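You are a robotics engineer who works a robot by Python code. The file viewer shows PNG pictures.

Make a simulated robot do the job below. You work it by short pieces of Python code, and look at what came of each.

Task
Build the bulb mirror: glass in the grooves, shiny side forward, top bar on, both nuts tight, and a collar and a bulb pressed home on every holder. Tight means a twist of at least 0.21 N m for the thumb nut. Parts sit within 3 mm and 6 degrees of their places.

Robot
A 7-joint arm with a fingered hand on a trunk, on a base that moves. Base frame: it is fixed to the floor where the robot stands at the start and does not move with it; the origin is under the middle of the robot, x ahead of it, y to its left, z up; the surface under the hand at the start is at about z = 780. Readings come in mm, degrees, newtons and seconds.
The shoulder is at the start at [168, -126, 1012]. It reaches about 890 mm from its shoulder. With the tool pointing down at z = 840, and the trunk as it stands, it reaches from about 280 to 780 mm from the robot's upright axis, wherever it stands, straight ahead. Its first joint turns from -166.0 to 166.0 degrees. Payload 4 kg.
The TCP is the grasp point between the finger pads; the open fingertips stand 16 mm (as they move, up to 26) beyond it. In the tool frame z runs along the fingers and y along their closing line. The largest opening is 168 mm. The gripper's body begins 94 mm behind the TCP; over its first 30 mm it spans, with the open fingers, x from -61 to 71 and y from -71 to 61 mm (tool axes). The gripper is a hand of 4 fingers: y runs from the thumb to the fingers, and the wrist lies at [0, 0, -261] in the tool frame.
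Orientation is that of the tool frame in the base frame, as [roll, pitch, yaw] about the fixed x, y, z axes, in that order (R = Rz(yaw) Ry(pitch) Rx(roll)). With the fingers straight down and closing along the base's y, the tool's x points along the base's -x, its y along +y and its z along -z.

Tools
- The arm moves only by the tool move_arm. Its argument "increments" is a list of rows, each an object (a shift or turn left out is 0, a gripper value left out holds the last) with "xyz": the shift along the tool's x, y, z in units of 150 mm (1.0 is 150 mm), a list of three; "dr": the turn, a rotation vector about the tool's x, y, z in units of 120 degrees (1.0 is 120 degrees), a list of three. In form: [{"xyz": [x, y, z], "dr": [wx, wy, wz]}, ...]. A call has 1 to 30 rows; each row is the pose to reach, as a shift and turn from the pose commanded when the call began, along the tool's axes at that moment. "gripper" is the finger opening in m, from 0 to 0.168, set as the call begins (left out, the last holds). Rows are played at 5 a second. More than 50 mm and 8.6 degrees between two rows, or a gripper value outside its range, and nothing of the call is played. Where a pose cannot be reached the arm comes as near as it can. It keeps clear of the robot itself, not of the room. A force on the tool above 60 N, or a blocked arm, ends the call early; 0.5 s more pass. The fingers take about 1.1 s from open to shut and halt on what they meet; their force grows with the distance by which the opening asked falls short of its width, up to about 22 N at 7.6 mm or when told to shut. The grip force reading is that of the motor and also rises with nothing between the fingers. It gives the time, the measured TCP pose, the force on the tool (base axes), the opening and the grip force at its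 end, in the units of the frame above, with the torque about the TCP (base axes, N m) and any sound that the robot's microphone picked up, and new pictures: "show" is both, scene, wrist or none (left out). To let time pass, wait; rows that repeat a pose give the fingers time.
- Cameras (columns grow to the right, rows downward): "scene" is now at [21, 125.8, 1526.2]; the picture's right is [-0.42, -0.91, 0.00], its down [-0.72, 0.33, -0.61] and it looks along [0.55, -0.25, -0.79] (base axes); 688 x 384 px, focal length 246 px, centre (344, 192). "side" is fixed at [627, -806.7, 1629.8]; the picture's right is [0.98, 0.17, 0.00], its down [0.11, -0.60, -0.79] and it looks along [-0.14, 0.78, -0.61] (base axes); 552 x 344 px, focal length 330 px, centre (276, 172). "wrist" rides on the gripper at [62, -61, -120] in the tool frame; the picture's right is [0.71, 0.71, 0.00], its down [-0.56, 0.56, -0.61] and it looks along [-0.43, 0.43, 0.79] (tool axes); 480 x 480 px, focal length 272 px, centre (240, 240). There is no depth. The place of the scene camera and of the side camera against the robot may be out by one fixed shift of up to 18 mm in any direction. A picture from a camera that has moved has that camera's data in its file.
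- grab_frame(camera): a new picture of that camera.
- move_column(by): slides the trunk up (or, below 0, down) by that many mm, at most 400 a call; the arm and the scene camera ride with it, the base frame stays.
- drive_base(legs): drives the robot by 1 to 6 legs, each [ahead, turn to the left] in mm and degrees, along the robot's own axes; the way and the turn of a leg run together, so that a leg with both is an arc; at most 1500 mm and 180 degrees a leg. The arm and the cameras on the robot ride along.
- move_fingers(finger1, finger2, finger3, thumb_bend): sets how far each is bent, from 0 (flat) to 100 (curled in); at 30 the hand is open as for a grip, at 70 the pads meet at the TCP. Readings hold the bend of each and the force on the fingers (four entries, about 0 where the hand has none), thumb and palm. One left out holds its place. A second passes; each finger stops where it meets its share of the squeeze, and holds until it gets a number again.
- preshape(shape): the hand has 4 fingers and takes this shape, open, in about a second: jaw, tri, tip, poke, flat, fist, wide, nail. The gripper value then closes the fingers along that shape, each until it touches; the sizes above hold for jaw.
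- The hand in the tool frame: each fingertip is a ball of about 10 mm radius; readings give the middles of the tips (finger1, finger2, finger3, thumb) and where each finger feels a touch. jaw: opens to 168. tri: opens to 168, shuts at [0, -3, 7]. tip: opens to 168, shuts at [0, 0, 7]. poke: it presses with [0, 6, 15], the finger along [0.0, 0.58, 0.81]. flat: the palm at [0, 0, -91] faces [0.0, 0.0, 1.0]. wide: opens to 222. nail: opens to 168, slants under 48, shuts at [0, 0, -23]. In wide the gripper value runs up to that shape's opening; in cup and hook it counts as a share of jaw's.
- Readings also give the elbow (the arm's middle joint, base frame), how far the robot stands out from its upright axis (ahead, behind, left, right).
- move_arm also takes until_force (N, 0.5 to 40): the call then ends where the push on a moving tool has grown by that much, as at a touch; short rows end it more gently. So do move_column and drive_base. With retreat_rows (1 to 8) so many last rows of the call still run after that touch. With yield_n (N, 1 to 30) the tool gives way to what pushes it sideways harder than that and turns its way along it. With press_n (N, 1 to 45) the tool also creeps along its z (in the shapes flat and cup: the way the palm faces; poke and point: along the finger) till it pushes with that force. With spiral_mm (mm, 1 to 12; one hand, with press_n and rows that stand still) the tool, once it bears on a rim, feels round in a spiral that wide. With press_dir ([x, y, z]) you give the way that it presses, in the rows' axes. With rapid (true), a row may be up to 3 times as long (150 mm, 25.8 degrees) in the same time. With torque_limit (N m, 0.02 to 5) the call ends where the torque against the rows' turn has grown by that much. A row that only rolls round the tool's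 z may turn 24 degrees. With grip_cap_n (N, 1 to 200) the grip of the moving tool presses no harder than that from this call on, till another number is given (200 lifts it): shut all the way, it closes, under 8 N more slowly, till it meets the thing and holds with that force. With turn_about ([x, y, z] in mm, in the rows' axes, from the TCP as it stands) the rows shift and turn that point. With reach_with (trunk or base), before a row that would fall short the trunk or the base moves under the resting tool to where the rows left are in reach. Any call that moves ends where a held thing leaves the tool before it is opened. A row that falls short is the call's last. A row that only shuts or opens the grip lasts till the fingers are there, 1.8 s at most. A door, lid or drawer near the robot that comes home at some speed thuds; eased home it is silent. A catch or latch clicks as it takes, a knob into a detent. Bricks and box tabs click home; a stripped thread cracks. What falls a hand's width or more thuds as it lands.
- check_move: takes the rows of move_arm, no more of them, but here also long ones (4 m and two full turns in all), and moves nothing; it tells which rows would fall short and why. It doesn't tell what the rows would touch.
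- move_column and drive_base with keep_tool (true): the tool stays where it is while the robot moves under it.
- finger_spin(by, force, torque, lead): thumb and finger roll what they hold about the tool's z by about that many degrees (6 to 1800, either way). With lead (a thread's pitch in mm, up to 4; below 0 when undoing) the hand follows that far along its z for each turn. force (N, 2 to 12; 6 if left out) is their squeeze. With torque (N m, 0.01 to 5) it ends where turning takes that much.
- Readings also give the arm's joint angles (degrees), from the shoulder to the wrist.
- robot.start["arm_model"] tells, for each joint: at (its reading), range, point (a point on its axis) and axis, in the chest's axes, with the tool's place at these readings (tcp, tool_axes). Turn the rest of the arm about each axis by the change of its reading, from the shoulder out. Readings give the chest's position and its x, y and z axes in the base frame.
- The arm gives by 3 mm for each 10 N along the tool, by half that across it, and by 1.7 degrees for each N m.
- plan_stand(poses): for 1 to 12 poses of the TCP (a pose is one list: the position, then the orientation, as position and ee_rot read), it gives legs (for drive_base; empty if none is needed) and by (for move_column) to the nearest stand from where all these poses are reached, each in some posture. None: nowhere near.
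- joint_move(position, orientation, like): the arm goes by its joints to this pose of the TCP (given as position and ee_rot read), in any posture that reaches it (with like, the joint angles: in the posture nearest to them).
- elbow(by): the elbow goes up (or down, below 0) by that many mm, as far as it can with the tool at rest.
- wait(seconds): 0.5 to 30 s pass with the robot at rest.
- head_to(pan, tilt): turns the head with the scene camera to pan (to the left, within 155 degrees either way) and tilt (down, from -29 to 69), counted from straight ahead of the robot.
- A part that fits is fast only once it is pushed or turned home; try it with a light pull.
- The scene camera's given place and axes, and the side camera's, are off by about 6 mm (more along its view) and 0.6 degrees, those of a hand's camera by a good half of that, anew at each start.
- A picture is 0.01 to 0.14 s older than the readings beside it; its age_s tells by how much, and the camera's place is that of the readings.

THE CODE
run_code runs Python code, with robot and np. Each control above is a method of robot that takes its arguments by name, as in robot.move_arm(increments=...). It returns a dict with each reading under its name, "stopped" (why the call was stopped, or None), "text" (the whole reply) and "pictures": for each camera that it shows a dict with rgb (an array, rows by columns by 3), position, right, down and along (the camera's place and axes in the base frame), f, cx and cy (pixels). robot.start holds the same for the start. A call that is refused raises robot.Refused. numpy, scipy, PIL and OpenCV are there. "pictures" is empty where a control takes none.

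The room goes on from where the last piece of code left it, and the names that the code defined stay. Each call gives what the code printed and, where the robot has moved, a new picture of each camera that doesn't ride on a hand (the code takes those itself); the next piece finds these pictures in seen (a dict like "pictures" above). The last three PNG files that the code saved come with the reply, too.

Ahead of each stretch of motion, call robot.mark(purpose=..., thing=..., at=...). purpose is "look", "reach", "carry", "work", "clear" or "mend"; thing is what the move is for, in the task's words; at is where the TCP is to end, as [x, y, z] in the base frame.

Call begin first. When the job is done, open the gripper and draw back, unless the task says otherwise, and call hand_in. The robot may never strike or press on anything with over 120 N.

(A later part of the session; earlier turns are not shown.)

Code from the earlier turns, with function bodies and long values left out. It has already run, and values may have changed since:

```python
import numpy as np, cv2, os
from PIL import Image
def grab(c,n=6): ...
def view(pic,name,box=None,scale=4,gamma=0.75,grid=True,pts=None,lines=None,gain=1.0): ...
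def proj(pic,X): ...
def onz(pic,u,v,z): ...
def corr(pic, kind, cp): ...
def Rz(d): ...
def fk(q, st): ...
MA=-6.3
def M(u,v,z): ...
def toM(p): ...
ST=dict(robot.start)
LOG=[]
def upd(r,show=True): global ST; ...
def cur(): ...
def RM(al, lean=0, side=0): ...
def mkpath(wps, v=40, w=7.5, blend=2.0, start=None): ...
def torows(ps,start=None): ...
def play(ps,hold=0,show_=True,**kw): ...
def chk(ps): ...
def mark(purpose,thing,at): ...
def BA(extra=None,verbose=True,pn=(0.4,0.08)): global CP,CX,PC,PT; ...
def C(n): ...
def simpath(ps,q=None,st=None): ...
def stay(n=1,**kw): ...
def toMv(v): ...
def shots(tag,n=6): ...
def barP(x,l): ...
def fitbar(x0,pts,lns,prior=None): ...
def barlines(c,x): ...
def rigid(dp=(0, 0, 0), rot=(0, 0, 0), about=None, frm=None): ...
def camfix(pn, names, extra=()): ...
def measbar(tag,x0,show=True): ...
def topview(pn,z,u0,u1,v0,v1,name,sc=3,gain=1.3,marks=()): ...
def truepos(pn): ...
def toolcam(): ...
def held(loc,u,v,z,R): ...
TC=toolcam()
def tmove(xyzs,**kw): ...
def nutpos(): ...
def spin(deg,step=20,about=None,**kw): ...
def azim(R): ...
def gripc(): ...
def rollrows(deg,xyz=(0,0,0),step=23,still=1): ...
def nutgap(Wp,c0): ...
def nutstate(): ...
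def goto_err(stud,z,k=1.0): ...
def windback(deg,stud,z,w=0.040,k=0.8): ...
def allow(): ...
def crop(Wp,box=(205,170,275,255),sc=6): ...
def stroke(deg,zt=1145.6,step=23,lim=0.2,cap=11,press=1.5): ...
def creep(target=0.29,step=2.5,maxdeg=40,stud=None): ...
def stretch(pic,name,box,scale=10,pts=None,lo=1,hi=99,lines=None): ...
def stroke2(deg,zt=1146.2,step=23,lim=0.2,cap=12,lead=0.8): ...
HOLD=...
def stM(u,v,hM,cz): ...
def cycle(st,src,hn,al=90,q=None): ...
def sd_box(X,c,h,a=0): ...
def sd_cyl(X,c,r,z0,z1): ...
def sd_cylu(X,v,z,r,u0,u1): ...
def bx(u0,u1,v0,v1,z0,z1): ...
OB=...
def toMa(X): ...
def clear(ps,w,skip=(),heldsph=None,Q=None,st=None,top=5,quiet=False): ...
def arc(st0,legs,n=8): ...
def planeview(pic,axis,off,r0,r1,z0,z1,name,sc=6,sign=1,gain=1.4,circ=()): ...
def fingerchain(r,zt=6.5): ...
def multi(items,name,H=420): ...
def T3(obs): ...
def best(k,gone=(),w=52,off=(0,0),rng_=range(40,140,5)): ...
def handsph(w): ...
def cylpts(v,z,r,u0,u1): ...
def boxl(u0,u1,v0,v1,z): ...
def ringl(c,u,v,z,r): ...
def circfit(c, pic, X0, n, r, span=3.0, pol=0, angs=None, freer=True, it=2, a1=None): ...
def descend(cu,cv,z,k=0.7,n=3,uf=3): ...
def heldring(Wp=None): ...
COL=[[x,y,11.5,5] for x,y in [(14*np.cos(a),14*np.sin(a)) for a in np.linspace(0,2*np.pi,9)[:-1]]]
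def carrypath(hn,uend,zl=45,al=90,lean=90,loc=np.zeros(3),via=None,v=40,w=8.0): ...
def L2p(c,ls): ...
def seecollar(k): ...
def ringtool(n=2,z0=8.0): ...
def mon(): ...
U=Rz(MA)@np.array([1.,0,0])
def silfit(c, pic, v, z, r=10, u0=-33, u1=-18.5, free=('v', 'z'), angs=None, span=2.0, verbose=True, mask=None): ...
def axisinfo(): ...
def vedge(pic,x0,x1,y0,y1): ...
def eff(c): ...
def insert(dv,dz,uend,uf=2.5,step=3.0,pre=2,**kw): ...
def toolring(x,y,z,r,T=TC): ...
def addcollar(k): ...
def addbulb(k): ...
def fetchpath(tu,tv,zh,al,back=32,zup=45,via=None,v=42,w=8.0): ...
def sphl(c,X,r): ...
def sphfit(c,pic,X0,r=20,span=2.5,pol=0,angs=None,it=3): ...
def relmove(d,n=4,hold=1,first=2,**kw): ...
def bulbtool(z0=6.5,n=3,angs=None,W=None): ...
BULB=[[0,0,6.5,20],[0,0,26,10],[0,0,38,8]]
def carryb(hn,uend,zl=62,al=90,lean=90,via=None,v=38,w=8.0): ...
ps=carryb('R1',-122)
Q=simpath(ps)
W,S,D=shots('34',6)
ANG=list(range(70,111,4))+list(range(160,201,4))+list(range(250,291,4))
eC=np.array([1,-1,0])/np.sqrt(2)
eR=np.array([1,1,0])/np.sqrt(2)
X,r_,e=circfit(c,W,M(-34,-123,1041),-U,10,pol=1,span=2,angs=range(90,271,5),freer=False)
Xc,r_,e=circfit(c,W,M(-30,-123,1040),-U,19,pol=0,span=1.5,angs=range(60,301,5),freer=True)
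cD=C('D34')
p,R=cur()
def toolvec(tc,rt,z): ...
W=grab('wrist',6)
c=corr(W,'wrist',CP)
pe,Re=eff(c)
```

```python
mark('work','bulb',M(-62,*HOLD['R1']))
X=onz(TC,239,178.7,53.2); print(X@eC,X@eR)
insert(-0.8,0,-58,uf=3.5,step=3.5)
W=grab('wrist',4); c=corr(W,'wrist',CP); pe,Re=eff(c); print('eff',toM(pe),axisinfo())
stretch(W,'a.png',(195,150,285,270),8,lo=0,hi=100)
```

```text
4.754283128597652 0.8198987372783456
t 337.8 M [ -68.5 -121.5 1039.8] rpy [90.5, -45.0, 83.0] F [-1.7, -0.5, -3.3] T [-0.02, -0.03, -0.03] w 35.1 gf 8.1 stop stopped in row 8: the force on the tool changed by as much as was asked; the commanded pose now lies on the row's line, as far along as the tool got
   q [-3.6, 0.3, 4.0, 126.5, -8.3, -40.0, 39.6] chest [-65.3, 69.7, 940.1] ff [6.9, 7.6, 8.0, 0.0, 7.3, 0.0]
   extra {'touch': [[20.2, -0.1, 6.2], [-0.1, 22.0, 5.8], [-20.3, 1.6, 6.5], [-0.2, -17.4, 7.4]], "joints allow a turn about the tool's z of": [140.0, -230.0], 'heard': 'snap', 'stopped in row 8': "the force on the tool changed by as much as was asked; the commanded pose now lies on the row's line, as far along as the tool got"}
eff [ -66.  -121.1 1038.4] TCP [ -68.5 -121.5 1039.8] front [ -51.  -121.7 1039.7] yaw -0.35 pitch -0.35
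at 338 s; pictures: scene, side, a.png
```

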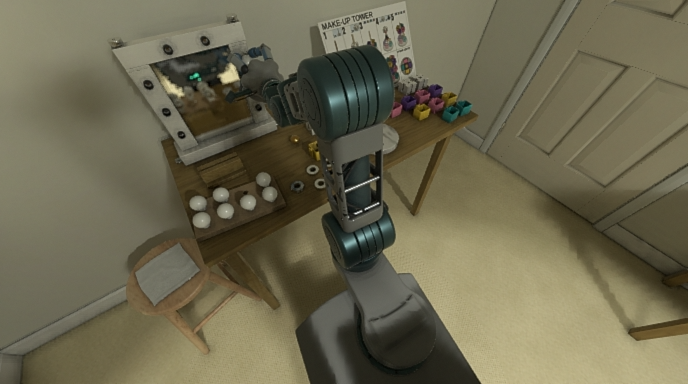

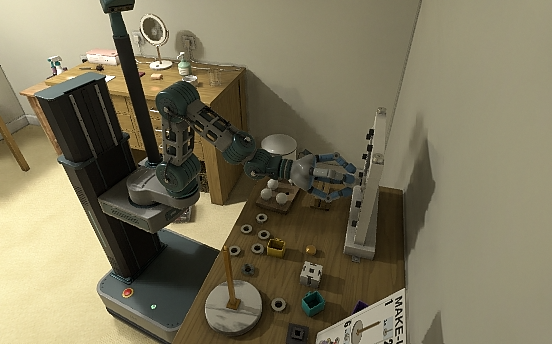

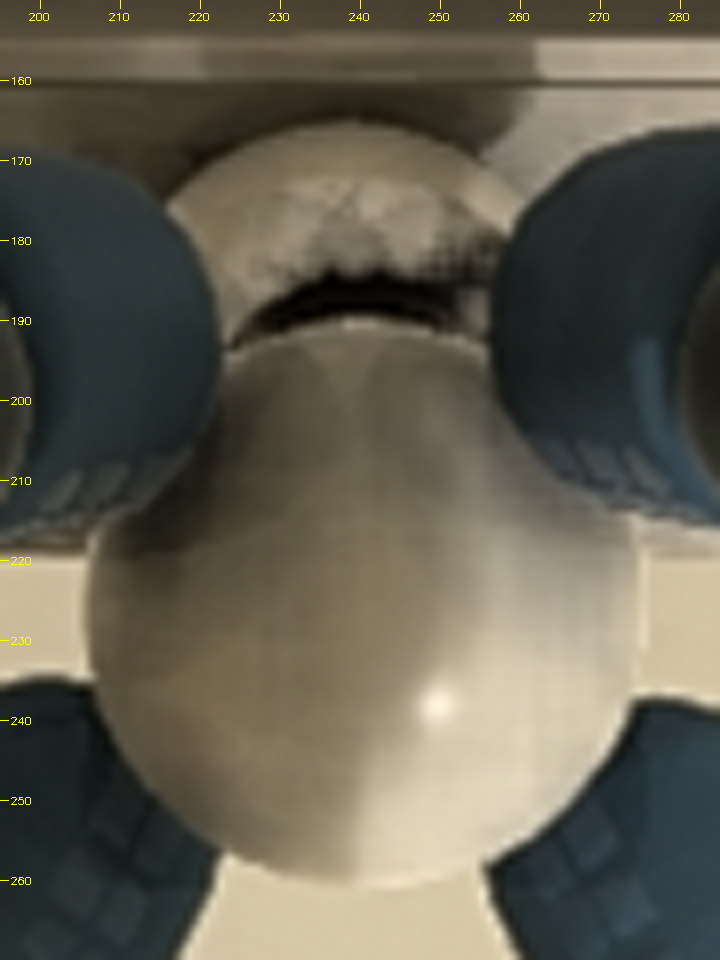

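```python
stay(4,press_n=10,grip_cap_n=10)
print(axisinfo()); W1=grab('wrist',3); print(toM(eff(corr(W1,'wrist',CP))[0]))
tmove([[0,0,-3],[0,0,-6],[0,0,-7.5],[0,0,-7.5],[0,0,-7.5]])
print(axisinfo()); W2=grab('wrist',3); print(toM(eff(corr(W2,'wrist',CP))[0]))
stretch(W1,'a.png',(195,150,285,270),6,lo=0,hi=100);stretch(W2,'b.png',(195,150,285,270),6,lo=0,hi=100)
Image.fromarray(np.concatenate([np.array(Image.open('a.png')),np.array(Image.open('b.png'))],1)).save('c.png')
```

```text
t 339.1 M [ -66.9 -122.1 1039.9] rpy [90.4, -45.0, 83.0] F [-9.9, 1.5, -5.7] T [-0.02, -0.05, -0.01] w 35.5 gf 10.3 stop None
   q [-3.6, 0.3, 4.3, 126.2, -8.4, -39.9, 39.6] chest [-65.6, 69.9, 939.8] ff [9.7, 10.6, 10.0, 0.0, 10.2, 0.0]
   extra {'mean force': [-7.03, 0.28, -4.55], 'touch': [[20.0, 0.7, 6.0], [0.7, 22.2, 6.0], [-19.4, 0.5, 6.5], [0.3, -18.4, 6.9]], "joints allow a turn about the tool's z of": [140.0, -220.0]}
TCP [ -66.9 -122.1 1039.9] front [ -49.4 -122.2 1039.8] yaw -0.42 pitch -0.28
[ -66.9 -120.8 1039.5]
t 340.6 M [ -68.3 -121.7 1038.6] rpy [90.4, -45.0, 83.0] F [4.7, -0.4, -2.9] T [-0.01, -0.01, -0.02] w 35.0 gf 9.6 stop None
   q [-3.6, 0.3, 3.8, 126.7, -8.3, -40.0, 39.6] chest [-65.0, 68.5, 940.0] ff [8.8, 8.8, 9.5, 0.1, 8.3, 0.0]
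   extra {'mean force': [4.02, -1.3, -3.19], 'touch': [[20.3, 0.5, 7.4], [0.4, 22.7, 5.6], [-20.0, -0.5, 7.2], [0.0, -17.6, 7.6]], "joints allow a turn about the tool's z of": [140.0, -230.0]}
TCP [ -68.3 -121.7 1038.6] front [ -50.8 -121.9 1038.5] yaw -0.42 pitch -0.28
[ -67.3 -120.4 1039.8]
at 341 s; pictures: scene, side, a.png, b.png, c.png
```

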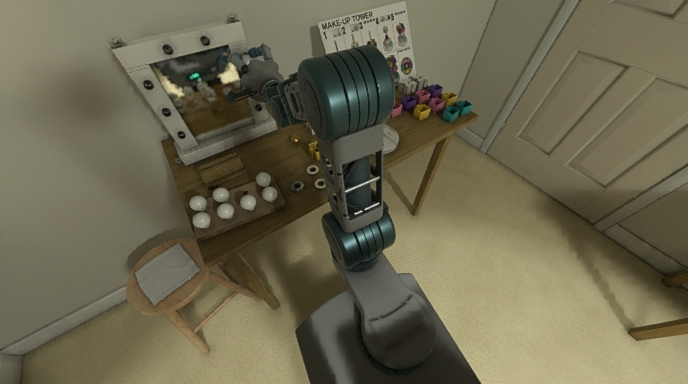

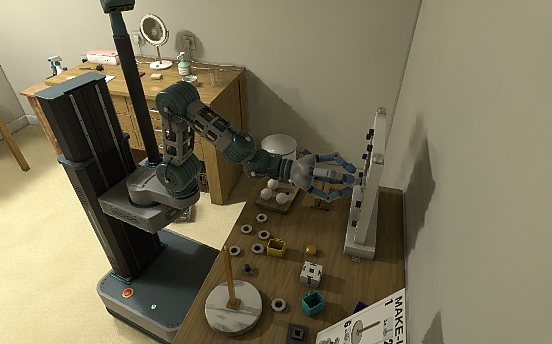

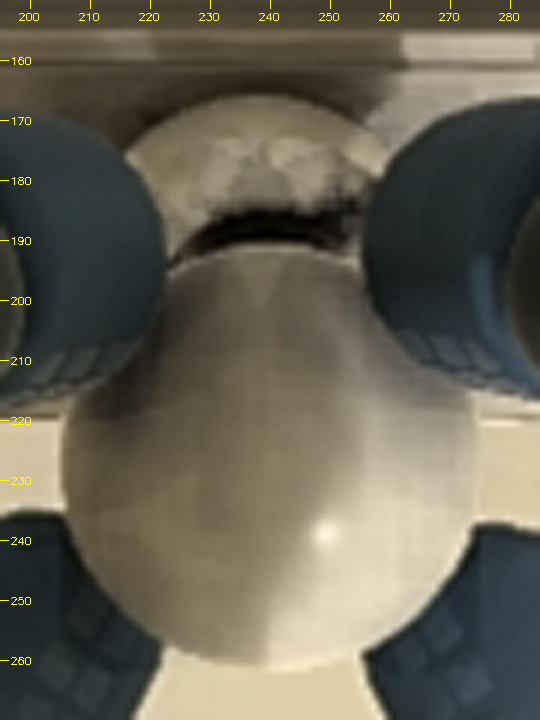

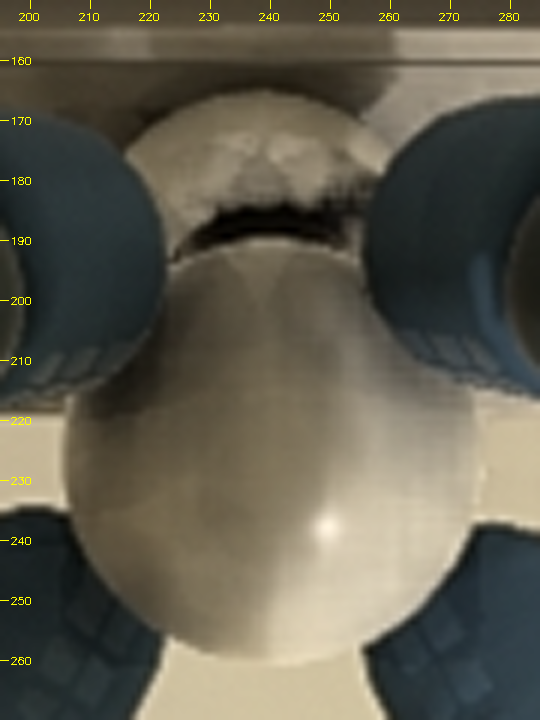

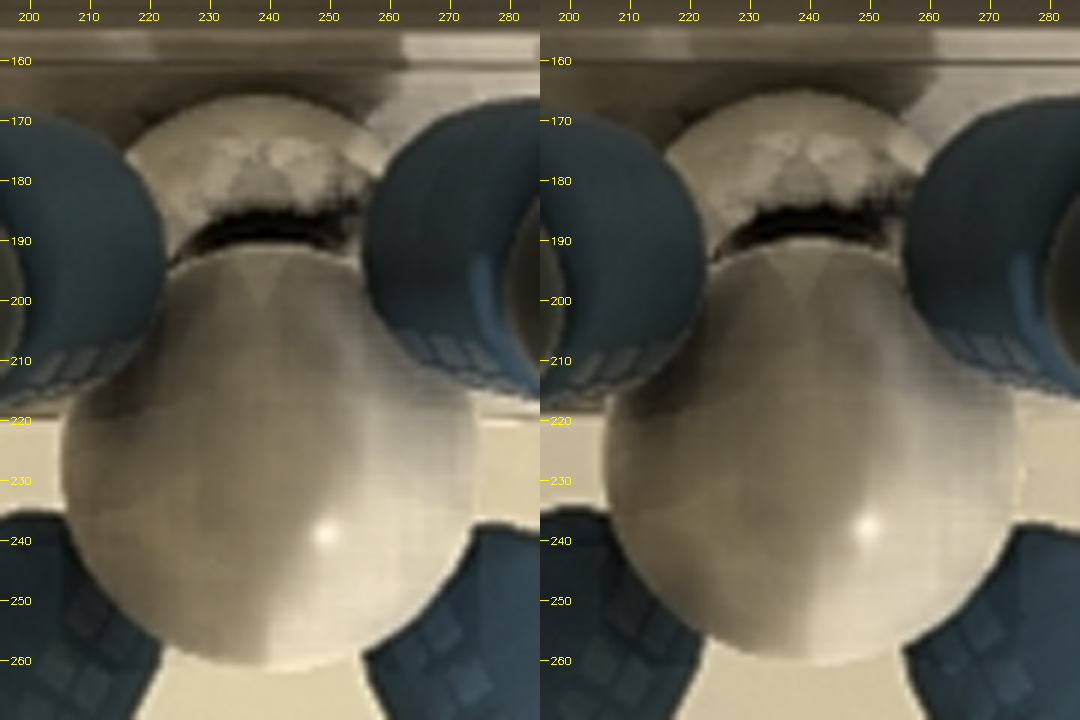

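```python
def fkread(l):
    ax=np.array(l['chest axes']); cp=np.array(l['chest position']); P_,R_,_,_=fk(np.array(l['joint angles']),(0,0,0,0)); return cp+ax.T@P_,ax.T@R_
for l in LOG[-34:]:
    if 'position' not in l: continue
    P_,R_=fkread(l)
    print(l['clock'],toM(np.array(l['position'])),toM(P_),toMv(np.array(l['position'])-P_),l['wrist_force'])
```

```text
283.7 [-351.    82.4 1190.9] [-351.1   83.  1192.1] [ 0.1 -0.6 -1.2] [-0.3, -0.5, 0.1]
286.3 [-351.3   82.9 1028.4] [-351.1   82.3 1027.9] [-0.3  0.7  0.5] [0.2, 0.1, 0.0]
289.0 [-247.  -100.8  812.1] [-246.7 -101.9  811.6] [-0.3  1.1  0.5] [0.0, 0.6, -0.9]
290.2 [-245.8 -100.2  798.6] [-245.5 -100.9  798.3] [-0.3  0.8  0.3] [0.0, 0.3, 0.9]
291.1 [-246.6 -101.5  798.3] [-245.7 -100.9  799.1] [-0.8 -0.5 -0.8] [-0.9, 0.6, 2.7]
291.6 [-246.2 -101.5  798.2] [-245.3 -101.   799. ] [-0.9 -0.6 -0.8] [0.2, 0.8, 1.9]
293.9 [-205.5 -107.7  916.7] [-204.7 -107.7  916.9] [-0.8  0.  -0.2] [-1.3, -0.1, 1.1]
296.6 [-205.   -70.   809.9] [-204.4  -69.7  810.8] [-0.5 -0.3 -0.9] [0.1, 0.6, -0.4]
297.9 [-205.6  -69.3  797.7] [-205.4  -69.6  798.6] [-0.2  0.3 -0.9] [0.3, -0.4, 4.9]
299.2 [-205.5  -69.   797.5] [-205.8  -70.2  798.3] [ 0.4  1.2 -0.8] [0.9, 1.3, 3.9]
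300.4 [-205.9  -70.4  804.8] [-206.1  -70.2  805.9] [ 0.2 -0.2 -1.1] [0.0, 0.2, -0.2]
301.4 [-205.9  -70.3  804.7] [-206.3  -70.1  805.1] [ 0.4 -0.2 -0.4] [-0.1, -0.4, -0.4]
302.4 [-205.9  -70.3  804.7] [-206.4  -70.2  805.1] [ 0.5 -0.2 -0.4] [-0.7, -0.5, -0.3]
303.4 [-205.9  -70.3  804.7] [-206.4  -70.2  805.1] [ 0.5 -0.2 -0.4] [0.0, 0.3, -0.6]
307.2 [-107.1 -124.  1040.1] [-106.5 -125.  1040.7] [-0.7  1.  -0.6] [0.0, -0.5, -0.7]
308.7 [ -58.3 -122.9 1042.7] [ -57.5 -123.5 1044.2] [-0.7  0.6 -1.5] [0.3, -0.5, -0.1]
310.4 [ -50.  -125.3 1041.1] [ -51.2 -125.  1041.8] [ 1.1 -0.3 -0.7] [-2.2, -1.2, 1.1]
311.7 [ -48.7 -122.9 1039.6] [ -48.7 -123.  1039.4] [-0.1  0.2  0.2] [0.5, 0.5, -0.2]
313.7 [ -37.7 -123.8 1041.1] [ -37.4 -124.1 1041.9] [-0.3  0.3 -0.8] [-2.1, -0.4, -0.9]
315.0 [ -37.3 -122.9 1041.4] [ -37.3 -123.8 1042.3] [ 0.   0.8 -0.9] [-15.1, 1.4, -0.2]
316.5 [ -39.4 -123.3 1040.7] [ -40.3 -124.1 1041.9] [ 0.9  0.8 -1.2] [0.1, -0.1, -0.5]
318.2 [ -36.2 -122.3 1042.2] [ -35.6 -122.7 1041.8] [-0.6  0.4  0.4] [-27.5, 3.8, -2.0]
319.5 [ -38.9 -122.5 1041.8] [ -38.7 -122.4 1041.9] [-0.2 -0.1 -0.1] [-0.9, -0.7, -0.5]
320.6 [ -41.9 -122.6 1041.5] [ -42.3 -122.4 1042.4] [ 0.4 -0.2 -0.9] [-1.0, 0.1, -0.1]
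322.0 [ -38.7 -122.5 1039.4] [ -38.6 -122.3 1040.4] [-0.1 -0.2 -1. ] [-2.7, 0.6, -0.1]
323.4 [ -38.1 -122.9 1039.3] [ -37.9 -122.1 1040.7] [-0.3 -0.8 -1.4] [-0.5, 0.6, 0.5]
327.0 [-280.    41.4  867. ] [-279.    43.3  867.2] [-1.1 -1.9 -0.2] [0.5, 0.4, -0.9]
328.2 [-276.9   46.1  831.7] [-277.4   45.5  832.2] [ 0.5  0.6 -0.5] [0.2, 0.8, 0.2]
330.0 [-276.9   45.9  831.8] [-277.2   45.5  832.9] [ 0.3  0.4 -1.1] [-0.7, -0.7, -0.1]
334.2 [-122.9 -122.8 1040. ] [-123.2 -123.1 1040.6] [ 0.3  0.3 -0.6] [0.4, -0.7, -0.3]
335.7 [ -88.1 -122.1 1039.2] [ -87.2 -121.4 1040. ] [-0.9 -0.7 -0.8] [0.4, -0.2, 1.0]
337.8 [ -68.5 -121.5 1039.8] [ -67.8 -121.7 1039.9] [-0.7  0.1 -0.1] [-1.7, -0.5, -3.3]
339.1 [ -66.9 -122.1 1039.9] [ -66.8 -121.1 1039.6] [-0.1 -1.   0.3] [-9.9, 1.5, -5.7]
340.6 [ -68.3 -121.7 1038.6] [ -68.2 -122.7 1039.5] [-0.1  0.9 -0.9] [4.7, -0.4, -2.9]
at 341 s; pictures: none, as the robot has not moved
```

```python
def addbulb(k): v,z=HOLD[k]; OB['bulb'+k]=(lambda c_:(lambda X:np.minimum(np.linalg.norm(X-c_,axis=-1)-20.5,sd_cylu(X,c_[1],c_[2],12,-50,-30))))(np.array([-61.5,v,z]))
HOLD['BL']=(46.9,1105.0); HOLD['BR']=(-43.1,1105.0)
for k,(v,z) in HOLD.items(): OB['h'+k]=(lambda v,z:(lambda X:sd_cylu(X,v,z,10,-34,-18)))(v,z)
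for k in ['c%d'%i for i in range(2,9)]: OB[k]=(lambda c:(lambda X:sd_cyl(X,c,19,781,792)))(toM(PT[k]))
def estpos(W=None):
    P=[cur()[0],fkread(ST)[0]+Rz(MA)@np.array([-0.1,0.1,-0.6])]
    if W is not None: P.append(eff(corr(W,'wrist',CP))[0])
    return toM(np.mean(P,0))
def planfetchc(k,al,off=(0,0),back=40,via=None,zup=40,w=50,still=1):
    s=toM(PT[k]); p,R=cur()
    ps=[(p,R)]*still+fetchpath(s[0]+off[0],s[1]+off[1],811,al,back=back,zup=zup,via=via); Q=simpath(ps)
    clear(ps[still+3:],w,Q=Q[still+3:],skip=(k,),top=6); print(len(ps),'J4max',Q[:,3].max().round(),'J5',np.abs(Q[:,4]).max().round(),'J6',Q[:,5].min().round(),Q[:,5].max().round(),'err',Q[:,7].max().round(1))
    r=robot.check_move(increments=torows(ps)); print(r['text'].split('\n')[0]); return ps
def showcollar(k):
    cc,W=seecollar(k); c=corr(W,'wrist',CP); pe=toM(eff(c)[0]); d=cc-pe; print('rel',d[:2],'est',estpos(W))
    view(W,'w.png',box=(120,110,360,350),scale=3.5,gain=1.3,lines=ringl(c,cc[0],cc[1],791.7,19)); return d,W
addbulb('R1')
ps=planfetchc('c2',80)
```

```text
clear [(12.8, 'table', 'tip', 14), (16.2, 'tray', 'tip', 14), (16.5, 'b5', 'finger', 14), (17.5, 'c4', 'tip', 14), (17.7, 'c3', 'tip', 14), (18.0, 'b1', 'finger', 14)]
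19 J4max 138.0 J5 8.0 J6 -41.0 62.0 err 0.1
every row is in reach
at 341 s; pictures: scene, side
```

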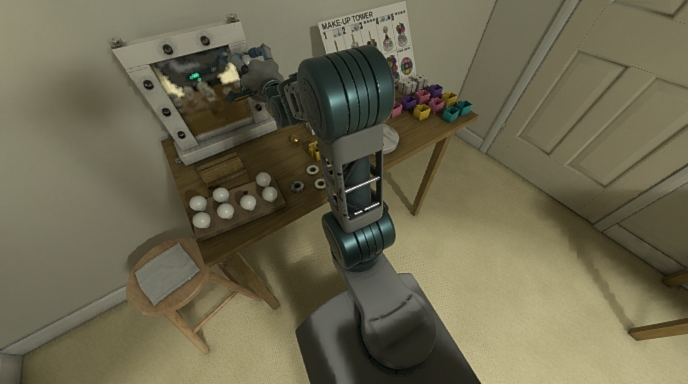

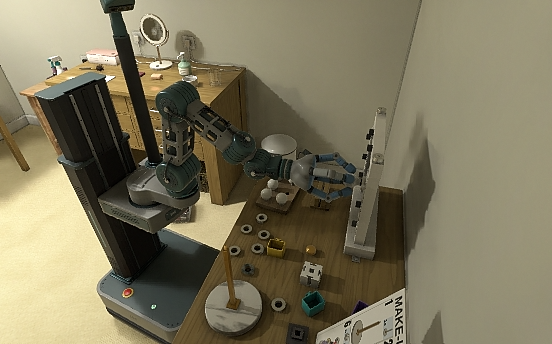

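```python
def release(thing,w=0.050):
    mark('clear',thing,cur()[0]); upd(robot.move_arm(increments=[{'xyz':[0,0,0]}],gripper=w,grip_cap_n=200),show=False); print('released',ST['width'],ST['finger forces'],ST.get('heard'))
def fetchc(k,al,**kw):
    ps=planfetchc(k,al,still=0,**kw); s=toM(PT[k]); mark('reach','collar',M(s[0],s[1],797.5)); play(ps,hold=1); return showcollar(k)
release('bulb')
d,W=fetchc('c2',80)
```

```text
released 49.8 [0.0, 0.0, 0.0, 0.0, 0.1, 0.0] None
clear [(12.8, 'table', 'tip', 14), (16.2, 'tray', 'tip', 14), (16.5, 'b5', 'finger', 14), (17.5, 'c4', 'tip', 14), (17.7, 'c3', 'tip', 14), (18.0, 'b1', 'finger', 14)]
18 J4max 138.0 J5 9.0 J6 -40.0 62.0 err 0.1
every row is in reach
t 346.2 M [-335.6  -94.5  809.1] rpy [179.6, -0.3, 29.0] F [0.0, -0.5, -0.4] T [-0.04, -0.02, -0.02] w 49.8 gf 0.0 stop None
   q [-10.5, 3.9, -1.7, 126.2, 0.2, 55.2, 51.3] chest [-64.4, 69.3, 938.8] ff [0.1, 0.0, 0.0, 0.0, 0.0, 0.1]
   extra {"joints allow a turn about the tool's z of": [130.0, -240.0]}
c2 seen [-333.4  -91.2  791.7] 10.39 0.01 [-333.5  -91.3  791.7] 18.96 0.09 planned [-334.2  -93.4  789.6]
rel [2.  1.7] est [-335.5  -94.1  808.8]
at 346 s; pictures: scene, side, w.png
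```

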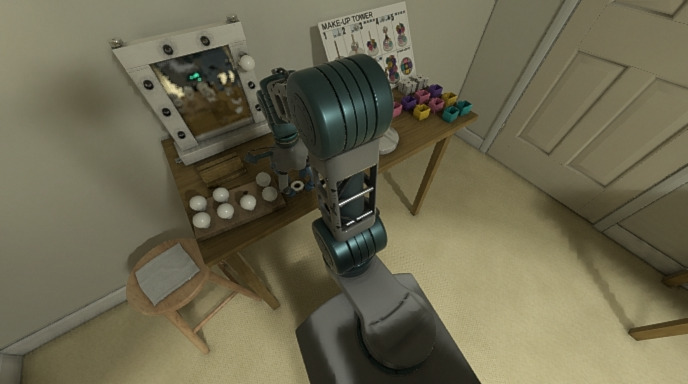

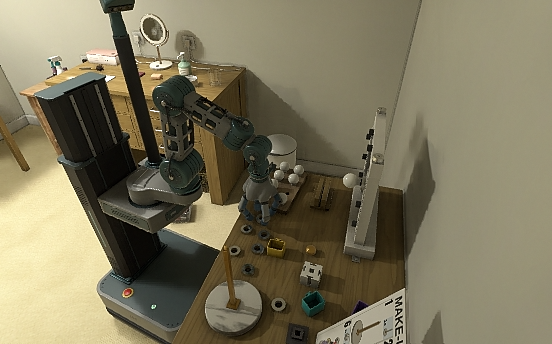

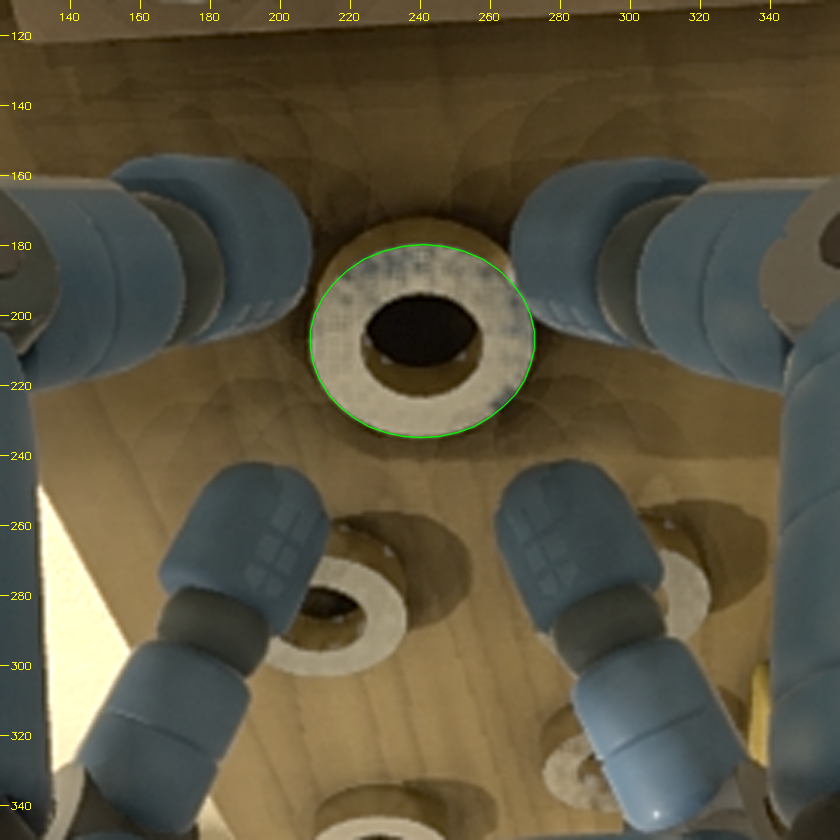

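```python
def pickcollar(d,W,off=(0,0)):
    p,R=cur(); z0=estpos(W)[2]
    dd=Rz(MA)@np.array([d[0]+off[0],d[1]+off[1],0])+R@eC*0.6; dd[2]=0
    n=4; play([(p+dd*min(1,(i+1)/2)+[0,0,(794.7-z0)*(i+1)/n],R) for i in range(n)],until_force=6)
    if abs(ST['wrist_force'][2])<2 and estpos()[2]>799: print('no table touch')
    t=ST.get('touch') or []
    if estpos()[2]>800.5: raise RuntimeError('stopped high')
    stay(4,gripper=0.0,grip_cap_n=5,press_n=5)
    W=mon(); view(W,'w.png',box=(170,150,310,290),scale=5,gain=1.3)
pickcollar(d,W)
```

```text
t 347.8 M [-333.2  -92.2  798.5] rpy [179.6, -0.3, 29.0] F [0.1, -0.1, 0.4] T [-0.03, -0.01, 0.02] w 49.8 gf 0.1 stop stopped in row 4: the force on the tool changed by as much as was asked; the commanded pose now lies on the row's line, as far along as the tool got
   q [-11.0, 3.9, 0.3, 126.6, 0.2, 52.7, 51.7] chest [-64.4, 69.3, 938.8] ff [0.0, 0.1, 0.4, 0.1, 0.2, 0.0]
   extra {'touch': [None, None, [-37.0, -5.1, 18.2], [-4.9, -35.6, 18.8]], "joints allow a turn about the tool's z of": [130.0, -240.0], 'stopped in row 4': "the force on the tool changed by as much as was asked; the commanded pose now lies on the row's line, as far along as the tool got"}
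t 349.4 M [-332.   -90.4  797.8] rpy [179.7, -0.4, 29.0] F [-1.8, 0.1, 3.4] T [0.03, 0.07, 0.0] w 32.8 gf 4.5 stop None
   q [-10.9, 3.9, 0.3, 126.7, 0.0, 52.8, 51.8] chest [-64.6, 69.3, 938.8] ff [3.8, 6.7, 4.6, 0.1, 8.3, 0.0]
   extra {'mean force': [-1.12, 0.22, 5.52], 'touch': [[17.0, -1.1, 7.9], [0.5, 19.2, 9.9], [-20.2, 1.0, 7.6], [-0.7, -21.4, 10.3]], "joints allow a turn about the tool's z of": [130.0, -240.0]}
349.4 [-2.66  0.58  8.  ] 10.59 [-1.66 -0.38  6.  ] [-0.99 -1.03  4.65] [3.8, 6.7, 4.6, 0.1, 8.3, 0.0] [[17.0, -1.1, 7.9], [0.5, 19.2, 9.9], [-20.2, 1.0, 7.6], [-0.7, -21.4, 10.3]] 32.8
at 349 s; pictures: scene, side, w.png
```

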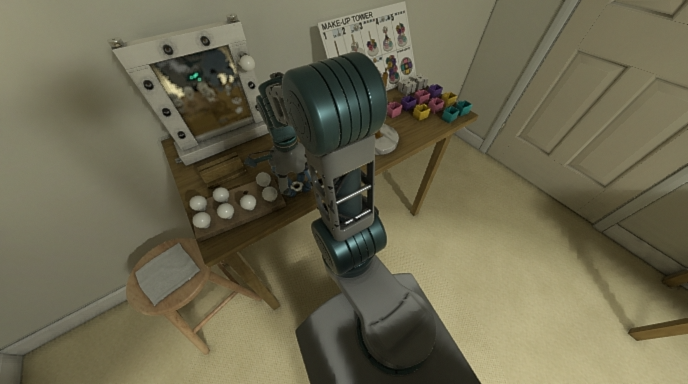

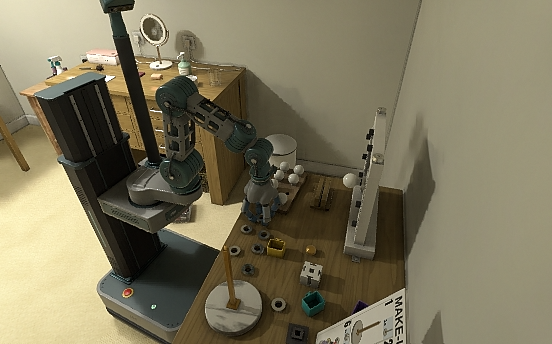

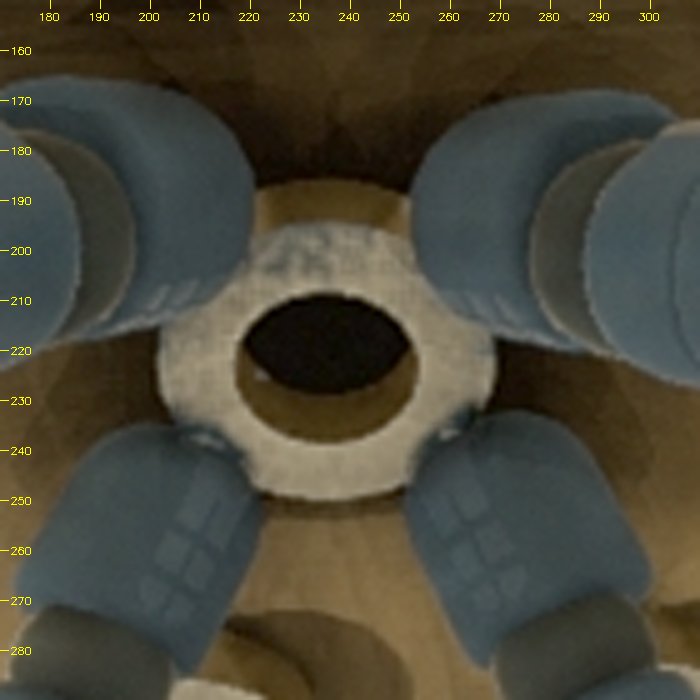

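```python
def carryc(k,hn,uend=-60,lean=90,al=90,via=None,zl=35,v=36,dry=False,w=8.0):
    OB.pop(k,None)
    p,R=cur(); hv,hz=HOLD[hn]; Re=RM(al,lean); pe=M(uend+17,hv,hz)-Re[:,2]*17
    wps=[(p+[0,0,12],R,8),(p+[0,0,zl],R,22)]+(via or [])+[(pe-Re[:,2]*30,Re,v,w),(pe,Re,14)]
    ps=mkpath(wps,v=v,w=w,blend=2.0); Q=simpath(ps); clear(ps[3:],34,Q=Q[3:],heldsph=COL,skip=('h'+hn,),top=6)
    print(len(ps),'J4max',Q[:,3].max().round(),'J5',np.abs(Q[:,4]).max().round(),'J6',Q[:,5].min().round(),Q[:,5].max().round(),'err',Q[:,7].max().round(1))
    r=robot.check_move(increments=torows(ps)); print(r['text'].split('\n')[0])
    if dry or not r['text'].startswith('every row'): return ps
    mark('carry','collar',M(-38,hv,hz)); play(ps,hold=1,grip_cap_n=3)
    return ps
def aimcollar(hn,W=None):
    W=W or grab('wrist',6); T=heldring(W); e_=estpos(W); dn=np.array([0,0,-1.]); p,R=cur()
    Xc,r_,e=circfit(T,T,np.array([-1,1,6.5]),dn,10.4,pol=1,freer=False,span=2.5)
    hv,hz=HOLD[hn]; g=R.T@(M(-34,hv,hz)-M(*e_)); zt=g[2]
    Xh,r_,e2=circfit(T,T,g,dn,10,pol=1,span=2.5,angs=range(130,231,4),freer=False,it=3)
    d=Xh-Xc; print('est',e_,'collar t,r',round(Xc@eC,2),round(Xc@eR,2),round(e,2),'holder t,r,z',round(Xh@eC,2),round(Xh@eR,2),round(zt,1),round(e2,2),'by geometry',round(g@eC,2),round(g@eR,2),'-> move',round(d@eC,2),round(d@eR,2),'touch',ST.get('touch'))
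    stretch(W,'a.png',(205,175,271,251),11,lo=0,hi=70,lines=toolring(*Xh,10)); stretch(W,'b.png',(205,175,271,251),11,lo=0,hi=70)
    Image.fromarray(np.concatenate([np.array(Image.open('a.png')),np.array(Image.open('b.png'))],1)).save('c.png'); import os; os.remove('a.png'); os.remove('b.png')
    return d@eC,d@eR
ps=carryc('c2','R2')
if not ST['stopped']: mv=aimcollar('R2')
```

```text
clear [(25.0, 'postR', 'tip', 14), (25.9, 'b5', 'finger', 0), (29.7, 'bulbR1', 'finger', 14), (29.8, 'b1', 'finger', 0), (32.4, 'tray', 'tip', 0), (36.9, 'table', 'tip', 0)]
18 J4max 142.0 J5 11.0 J6 -57.0 57.0 err 0.1
every row is in reach
t 353.2 M [ -62.2 -124.7  959. ] rpy [90.4, -45.0, 83.5] F [0.4, -0.8, -1.2] T [-0.03, -0.01, -0.02] w 32.1 gf 3.2 stop None
   q [-0.7, -2.7, 17.8, 128.6, -11.6, -55.6, 35.3] chest [-64.3, 69.3, 938.8] ff [2.0, 3.2, 2.8, 0.0, 3.4, 0.0]
   extra {'touch': [[17.1, -1.0, 10.5], [0.9, 18.4, 8.9], [-20.3, 0.8, 8.8], [-1.0, -18.7, 9.2]], "joints allow a turn about the tool's z of": [160.0, -230.0]}
est [ -60.8 -124.4  958.9] collar t,r -0.41 -1.27 0.09 holder t,r,z -0.07 0.29 26.8 0.08 by geometry 1.25 2.06 -> move 0.34 1.56 touch [[17.1, -1.0, 10.5], [0.9, 18.4, 8.9], [-20.3, 0.8, 8.8], [-1.0, -18.7, 9.2]]
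at 353 s; pictures: scene, side, c.png
```

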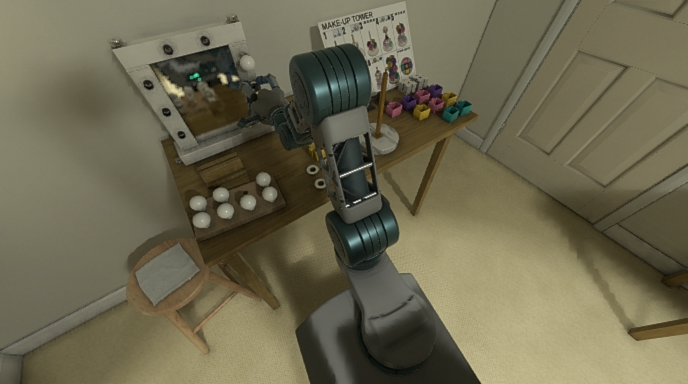

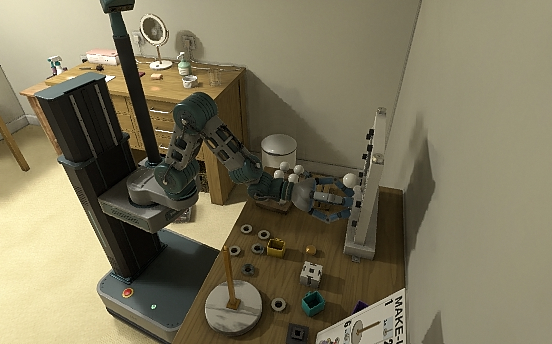

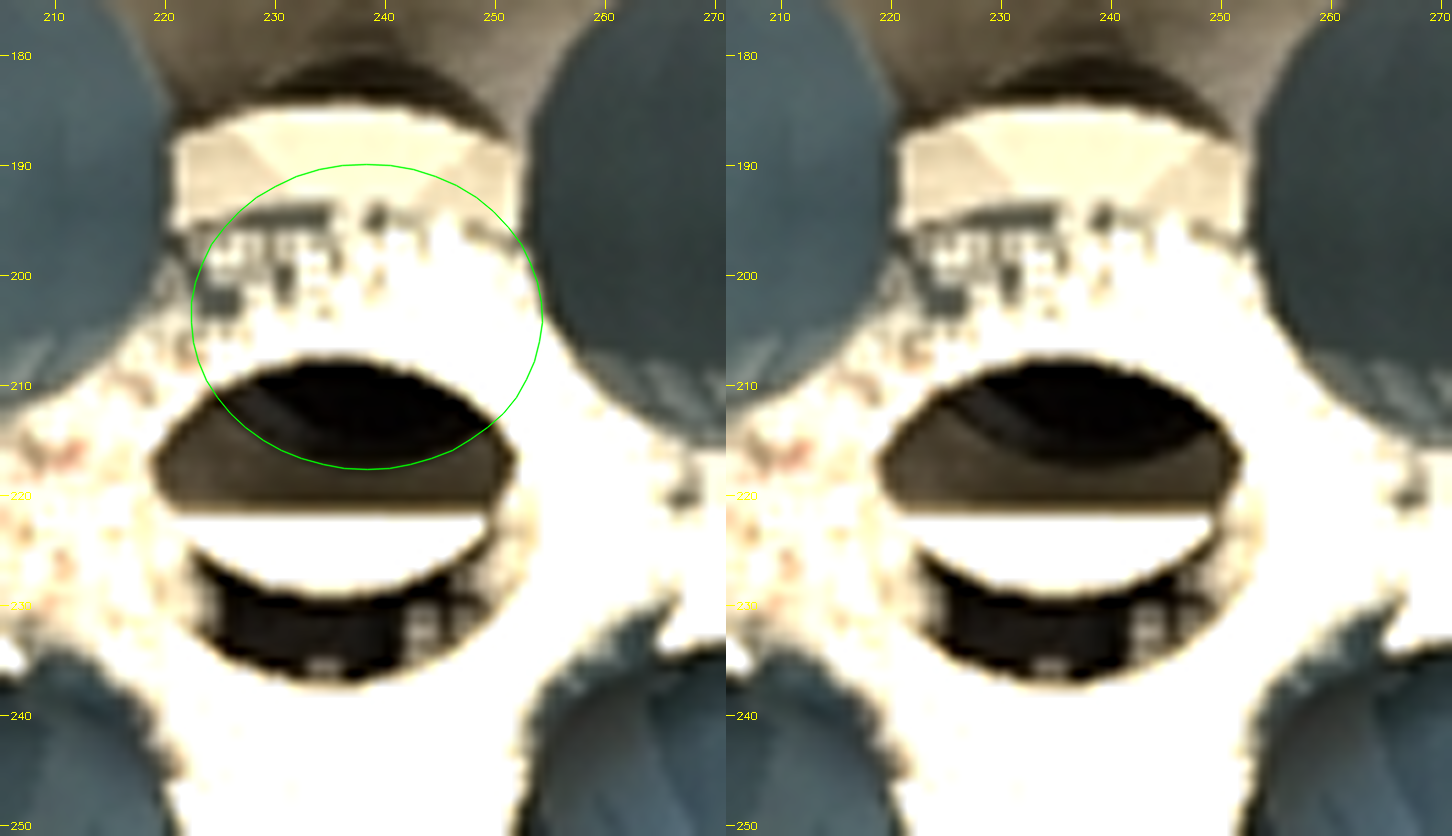

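```python
def slideon(t,r_,hn,uf=3.0,uend=-34):
    mark('work','collar',M(-38,*HOLD[hn])); d=toMv(toolvec(t,r_,0))
    insert(d[1],d[2],uend,uf=uf,step=3.5)
    W=grab('wrist',4); print('est',estpos(W)); stretch(W,'a.png',(200,175,276,256),10,lo=0,hi=80); return W
W=slideon(1.3,1.55,'R2')
```

```text
t 355.8 M [ -38.6 -123.   960.6] rpy [90.3, -44.9, 83.5] F [-0.6, 1.1, 1.5] T [0.03, -0.03, 0.01] w 32.1 gf 2.8 stop stopped in row 10: the force on the tool changed by as much as was asked; the commanded pose now lies on the row's line, as far along as the tool got
   q [-2.1, -1.6, 21.1, 123.1, -10.4, -53.5, 36.5] chest [-64.5, 69.3, 938.8] ff [3.4, 3.7, 2.5, 0.1, 3.4, 0.0]
   extra {'touch': [[16.9, -0.7, 8.5], [1.3, 17.7, 8.6], [-20.2, 1.0, 8.5], [-0.6, -18.7, 8.3]], "joints allow a turn about the tool's z of": [150.0, -230.0], 'stopped in row 10': "the force on the tool changed by as much as was asked; the commanded pose now lies on the row's line, as far along as the tool got"}
est [ -38.5 -123.   960.2]
at 356 s; pictures: scene, side, a.png
```

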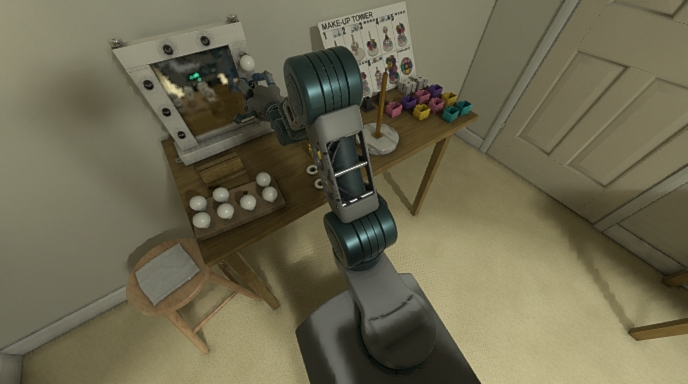

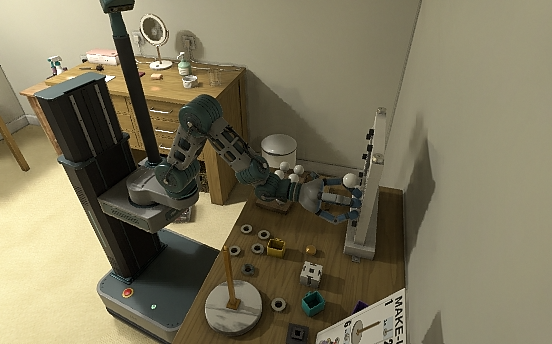

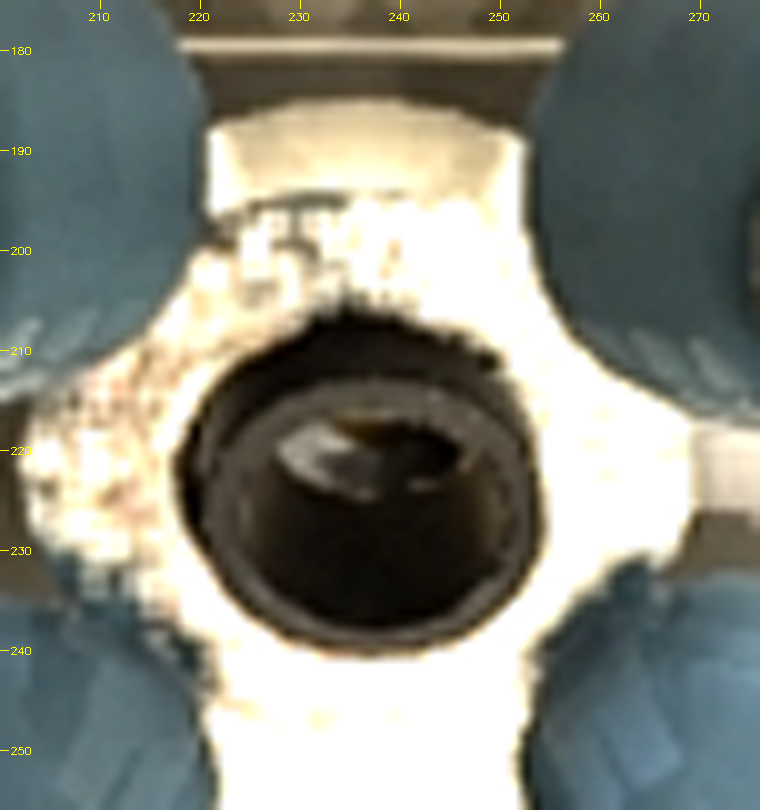

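```python
def collarcheck(name='k.png'):
    W=grab('wrist',4); T=heldring(W); dn=np.array([0,0,-1.])
    stretch(W,name,(190,165,286,261),6,lo=0,hi=95); return W
def fetchb(k,al=83.4,via=None,back=30,zup=35):
    s=toM(PT[k])+[0.8,1.0,0]; ps=fetchpath(s[0],s[1],864,al,zup=zup,via=via,back=back); Q=simpath(ps); clear(ps[2:],54,Q=Q[2:],top=6)
    print(len(ps),'J4max',Q[:,3].max().round(),'J5',np.abs(Q[:,4]).max().round(),'J6',Q[:,5].min().round(),Q[:,5].max().round(),'err',Q[:,7].max().round(1))
    r=robot.check_move(increments=torows(ps)); print(r['text'].split('\n')[0])
    if not r['text'].startswith('every row'): raise RuntimeError('reach')
    mark('reach','bulb',M(s[0],s[1],831.7)); play(ps,hold=1)
    W=grab('wrist',4); T=heldring(W); e_=estpos(W); g=cur()[1].T@(M(s[0],s[1],825.2)-M(*e_))
    X,e=sphfit(T,T,g,r=20.1,pol=-1,span=4); print('bulb in tool',X,round(e,2),'by geometry',g,'est',e_)
    view(W,'w.png',box=(140,110,340,310),scale=3.5,gain=1.2,lines=sphl(TC,X,20.1)); return X,g
release('collar',0.054); addcollar('R2'); collarcheck()
Xb,gb=fetchb('b6')
```

```text
released 53.5 [0.0, 0.0, 0.1, 0.1, 0.0, 0.0] None
clear [(18.1, 'b6', 'tip', 14), (22.5, 'b7', 'tip', 14), (23.8, 'b5', 'tip', 14), (26.1, 'b3', 'tip', 14), (27.9, 'b1', 'tip', 14), (28.5, 'colR2', 'tip', 0)]
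17 J4max 138.0 J5 11.0 J6 -55.0 71.0 err 0.1
every row is in reach
t 360.8 M [-335.    53.5  863.8] rpy [179.9, 0.1, 32.0] F [-0.1, 0.1, -0.8] T [0.01, 0.0, -0.04] w 53.5 gf 0.0 stop None
   q [-29.1, 4.4, -1.9, 114.7, 0.1, 67.1, 66.3] chest [-64.4, 69.3, 938.8] ff [0.0, 0.0, 0.1, 0.0, 0.0, 0.0]
   extra {"joints allow a turn about the tool's z of": [120.0, -250.0]}
bulb in tool [-1.7  0.1 38.2] 0.05 by geometry [-1.7 -1.  38.2] est [-334.5   53.7  863.4]
at 361 s; pictures: scene, side, k.png, w.png
```

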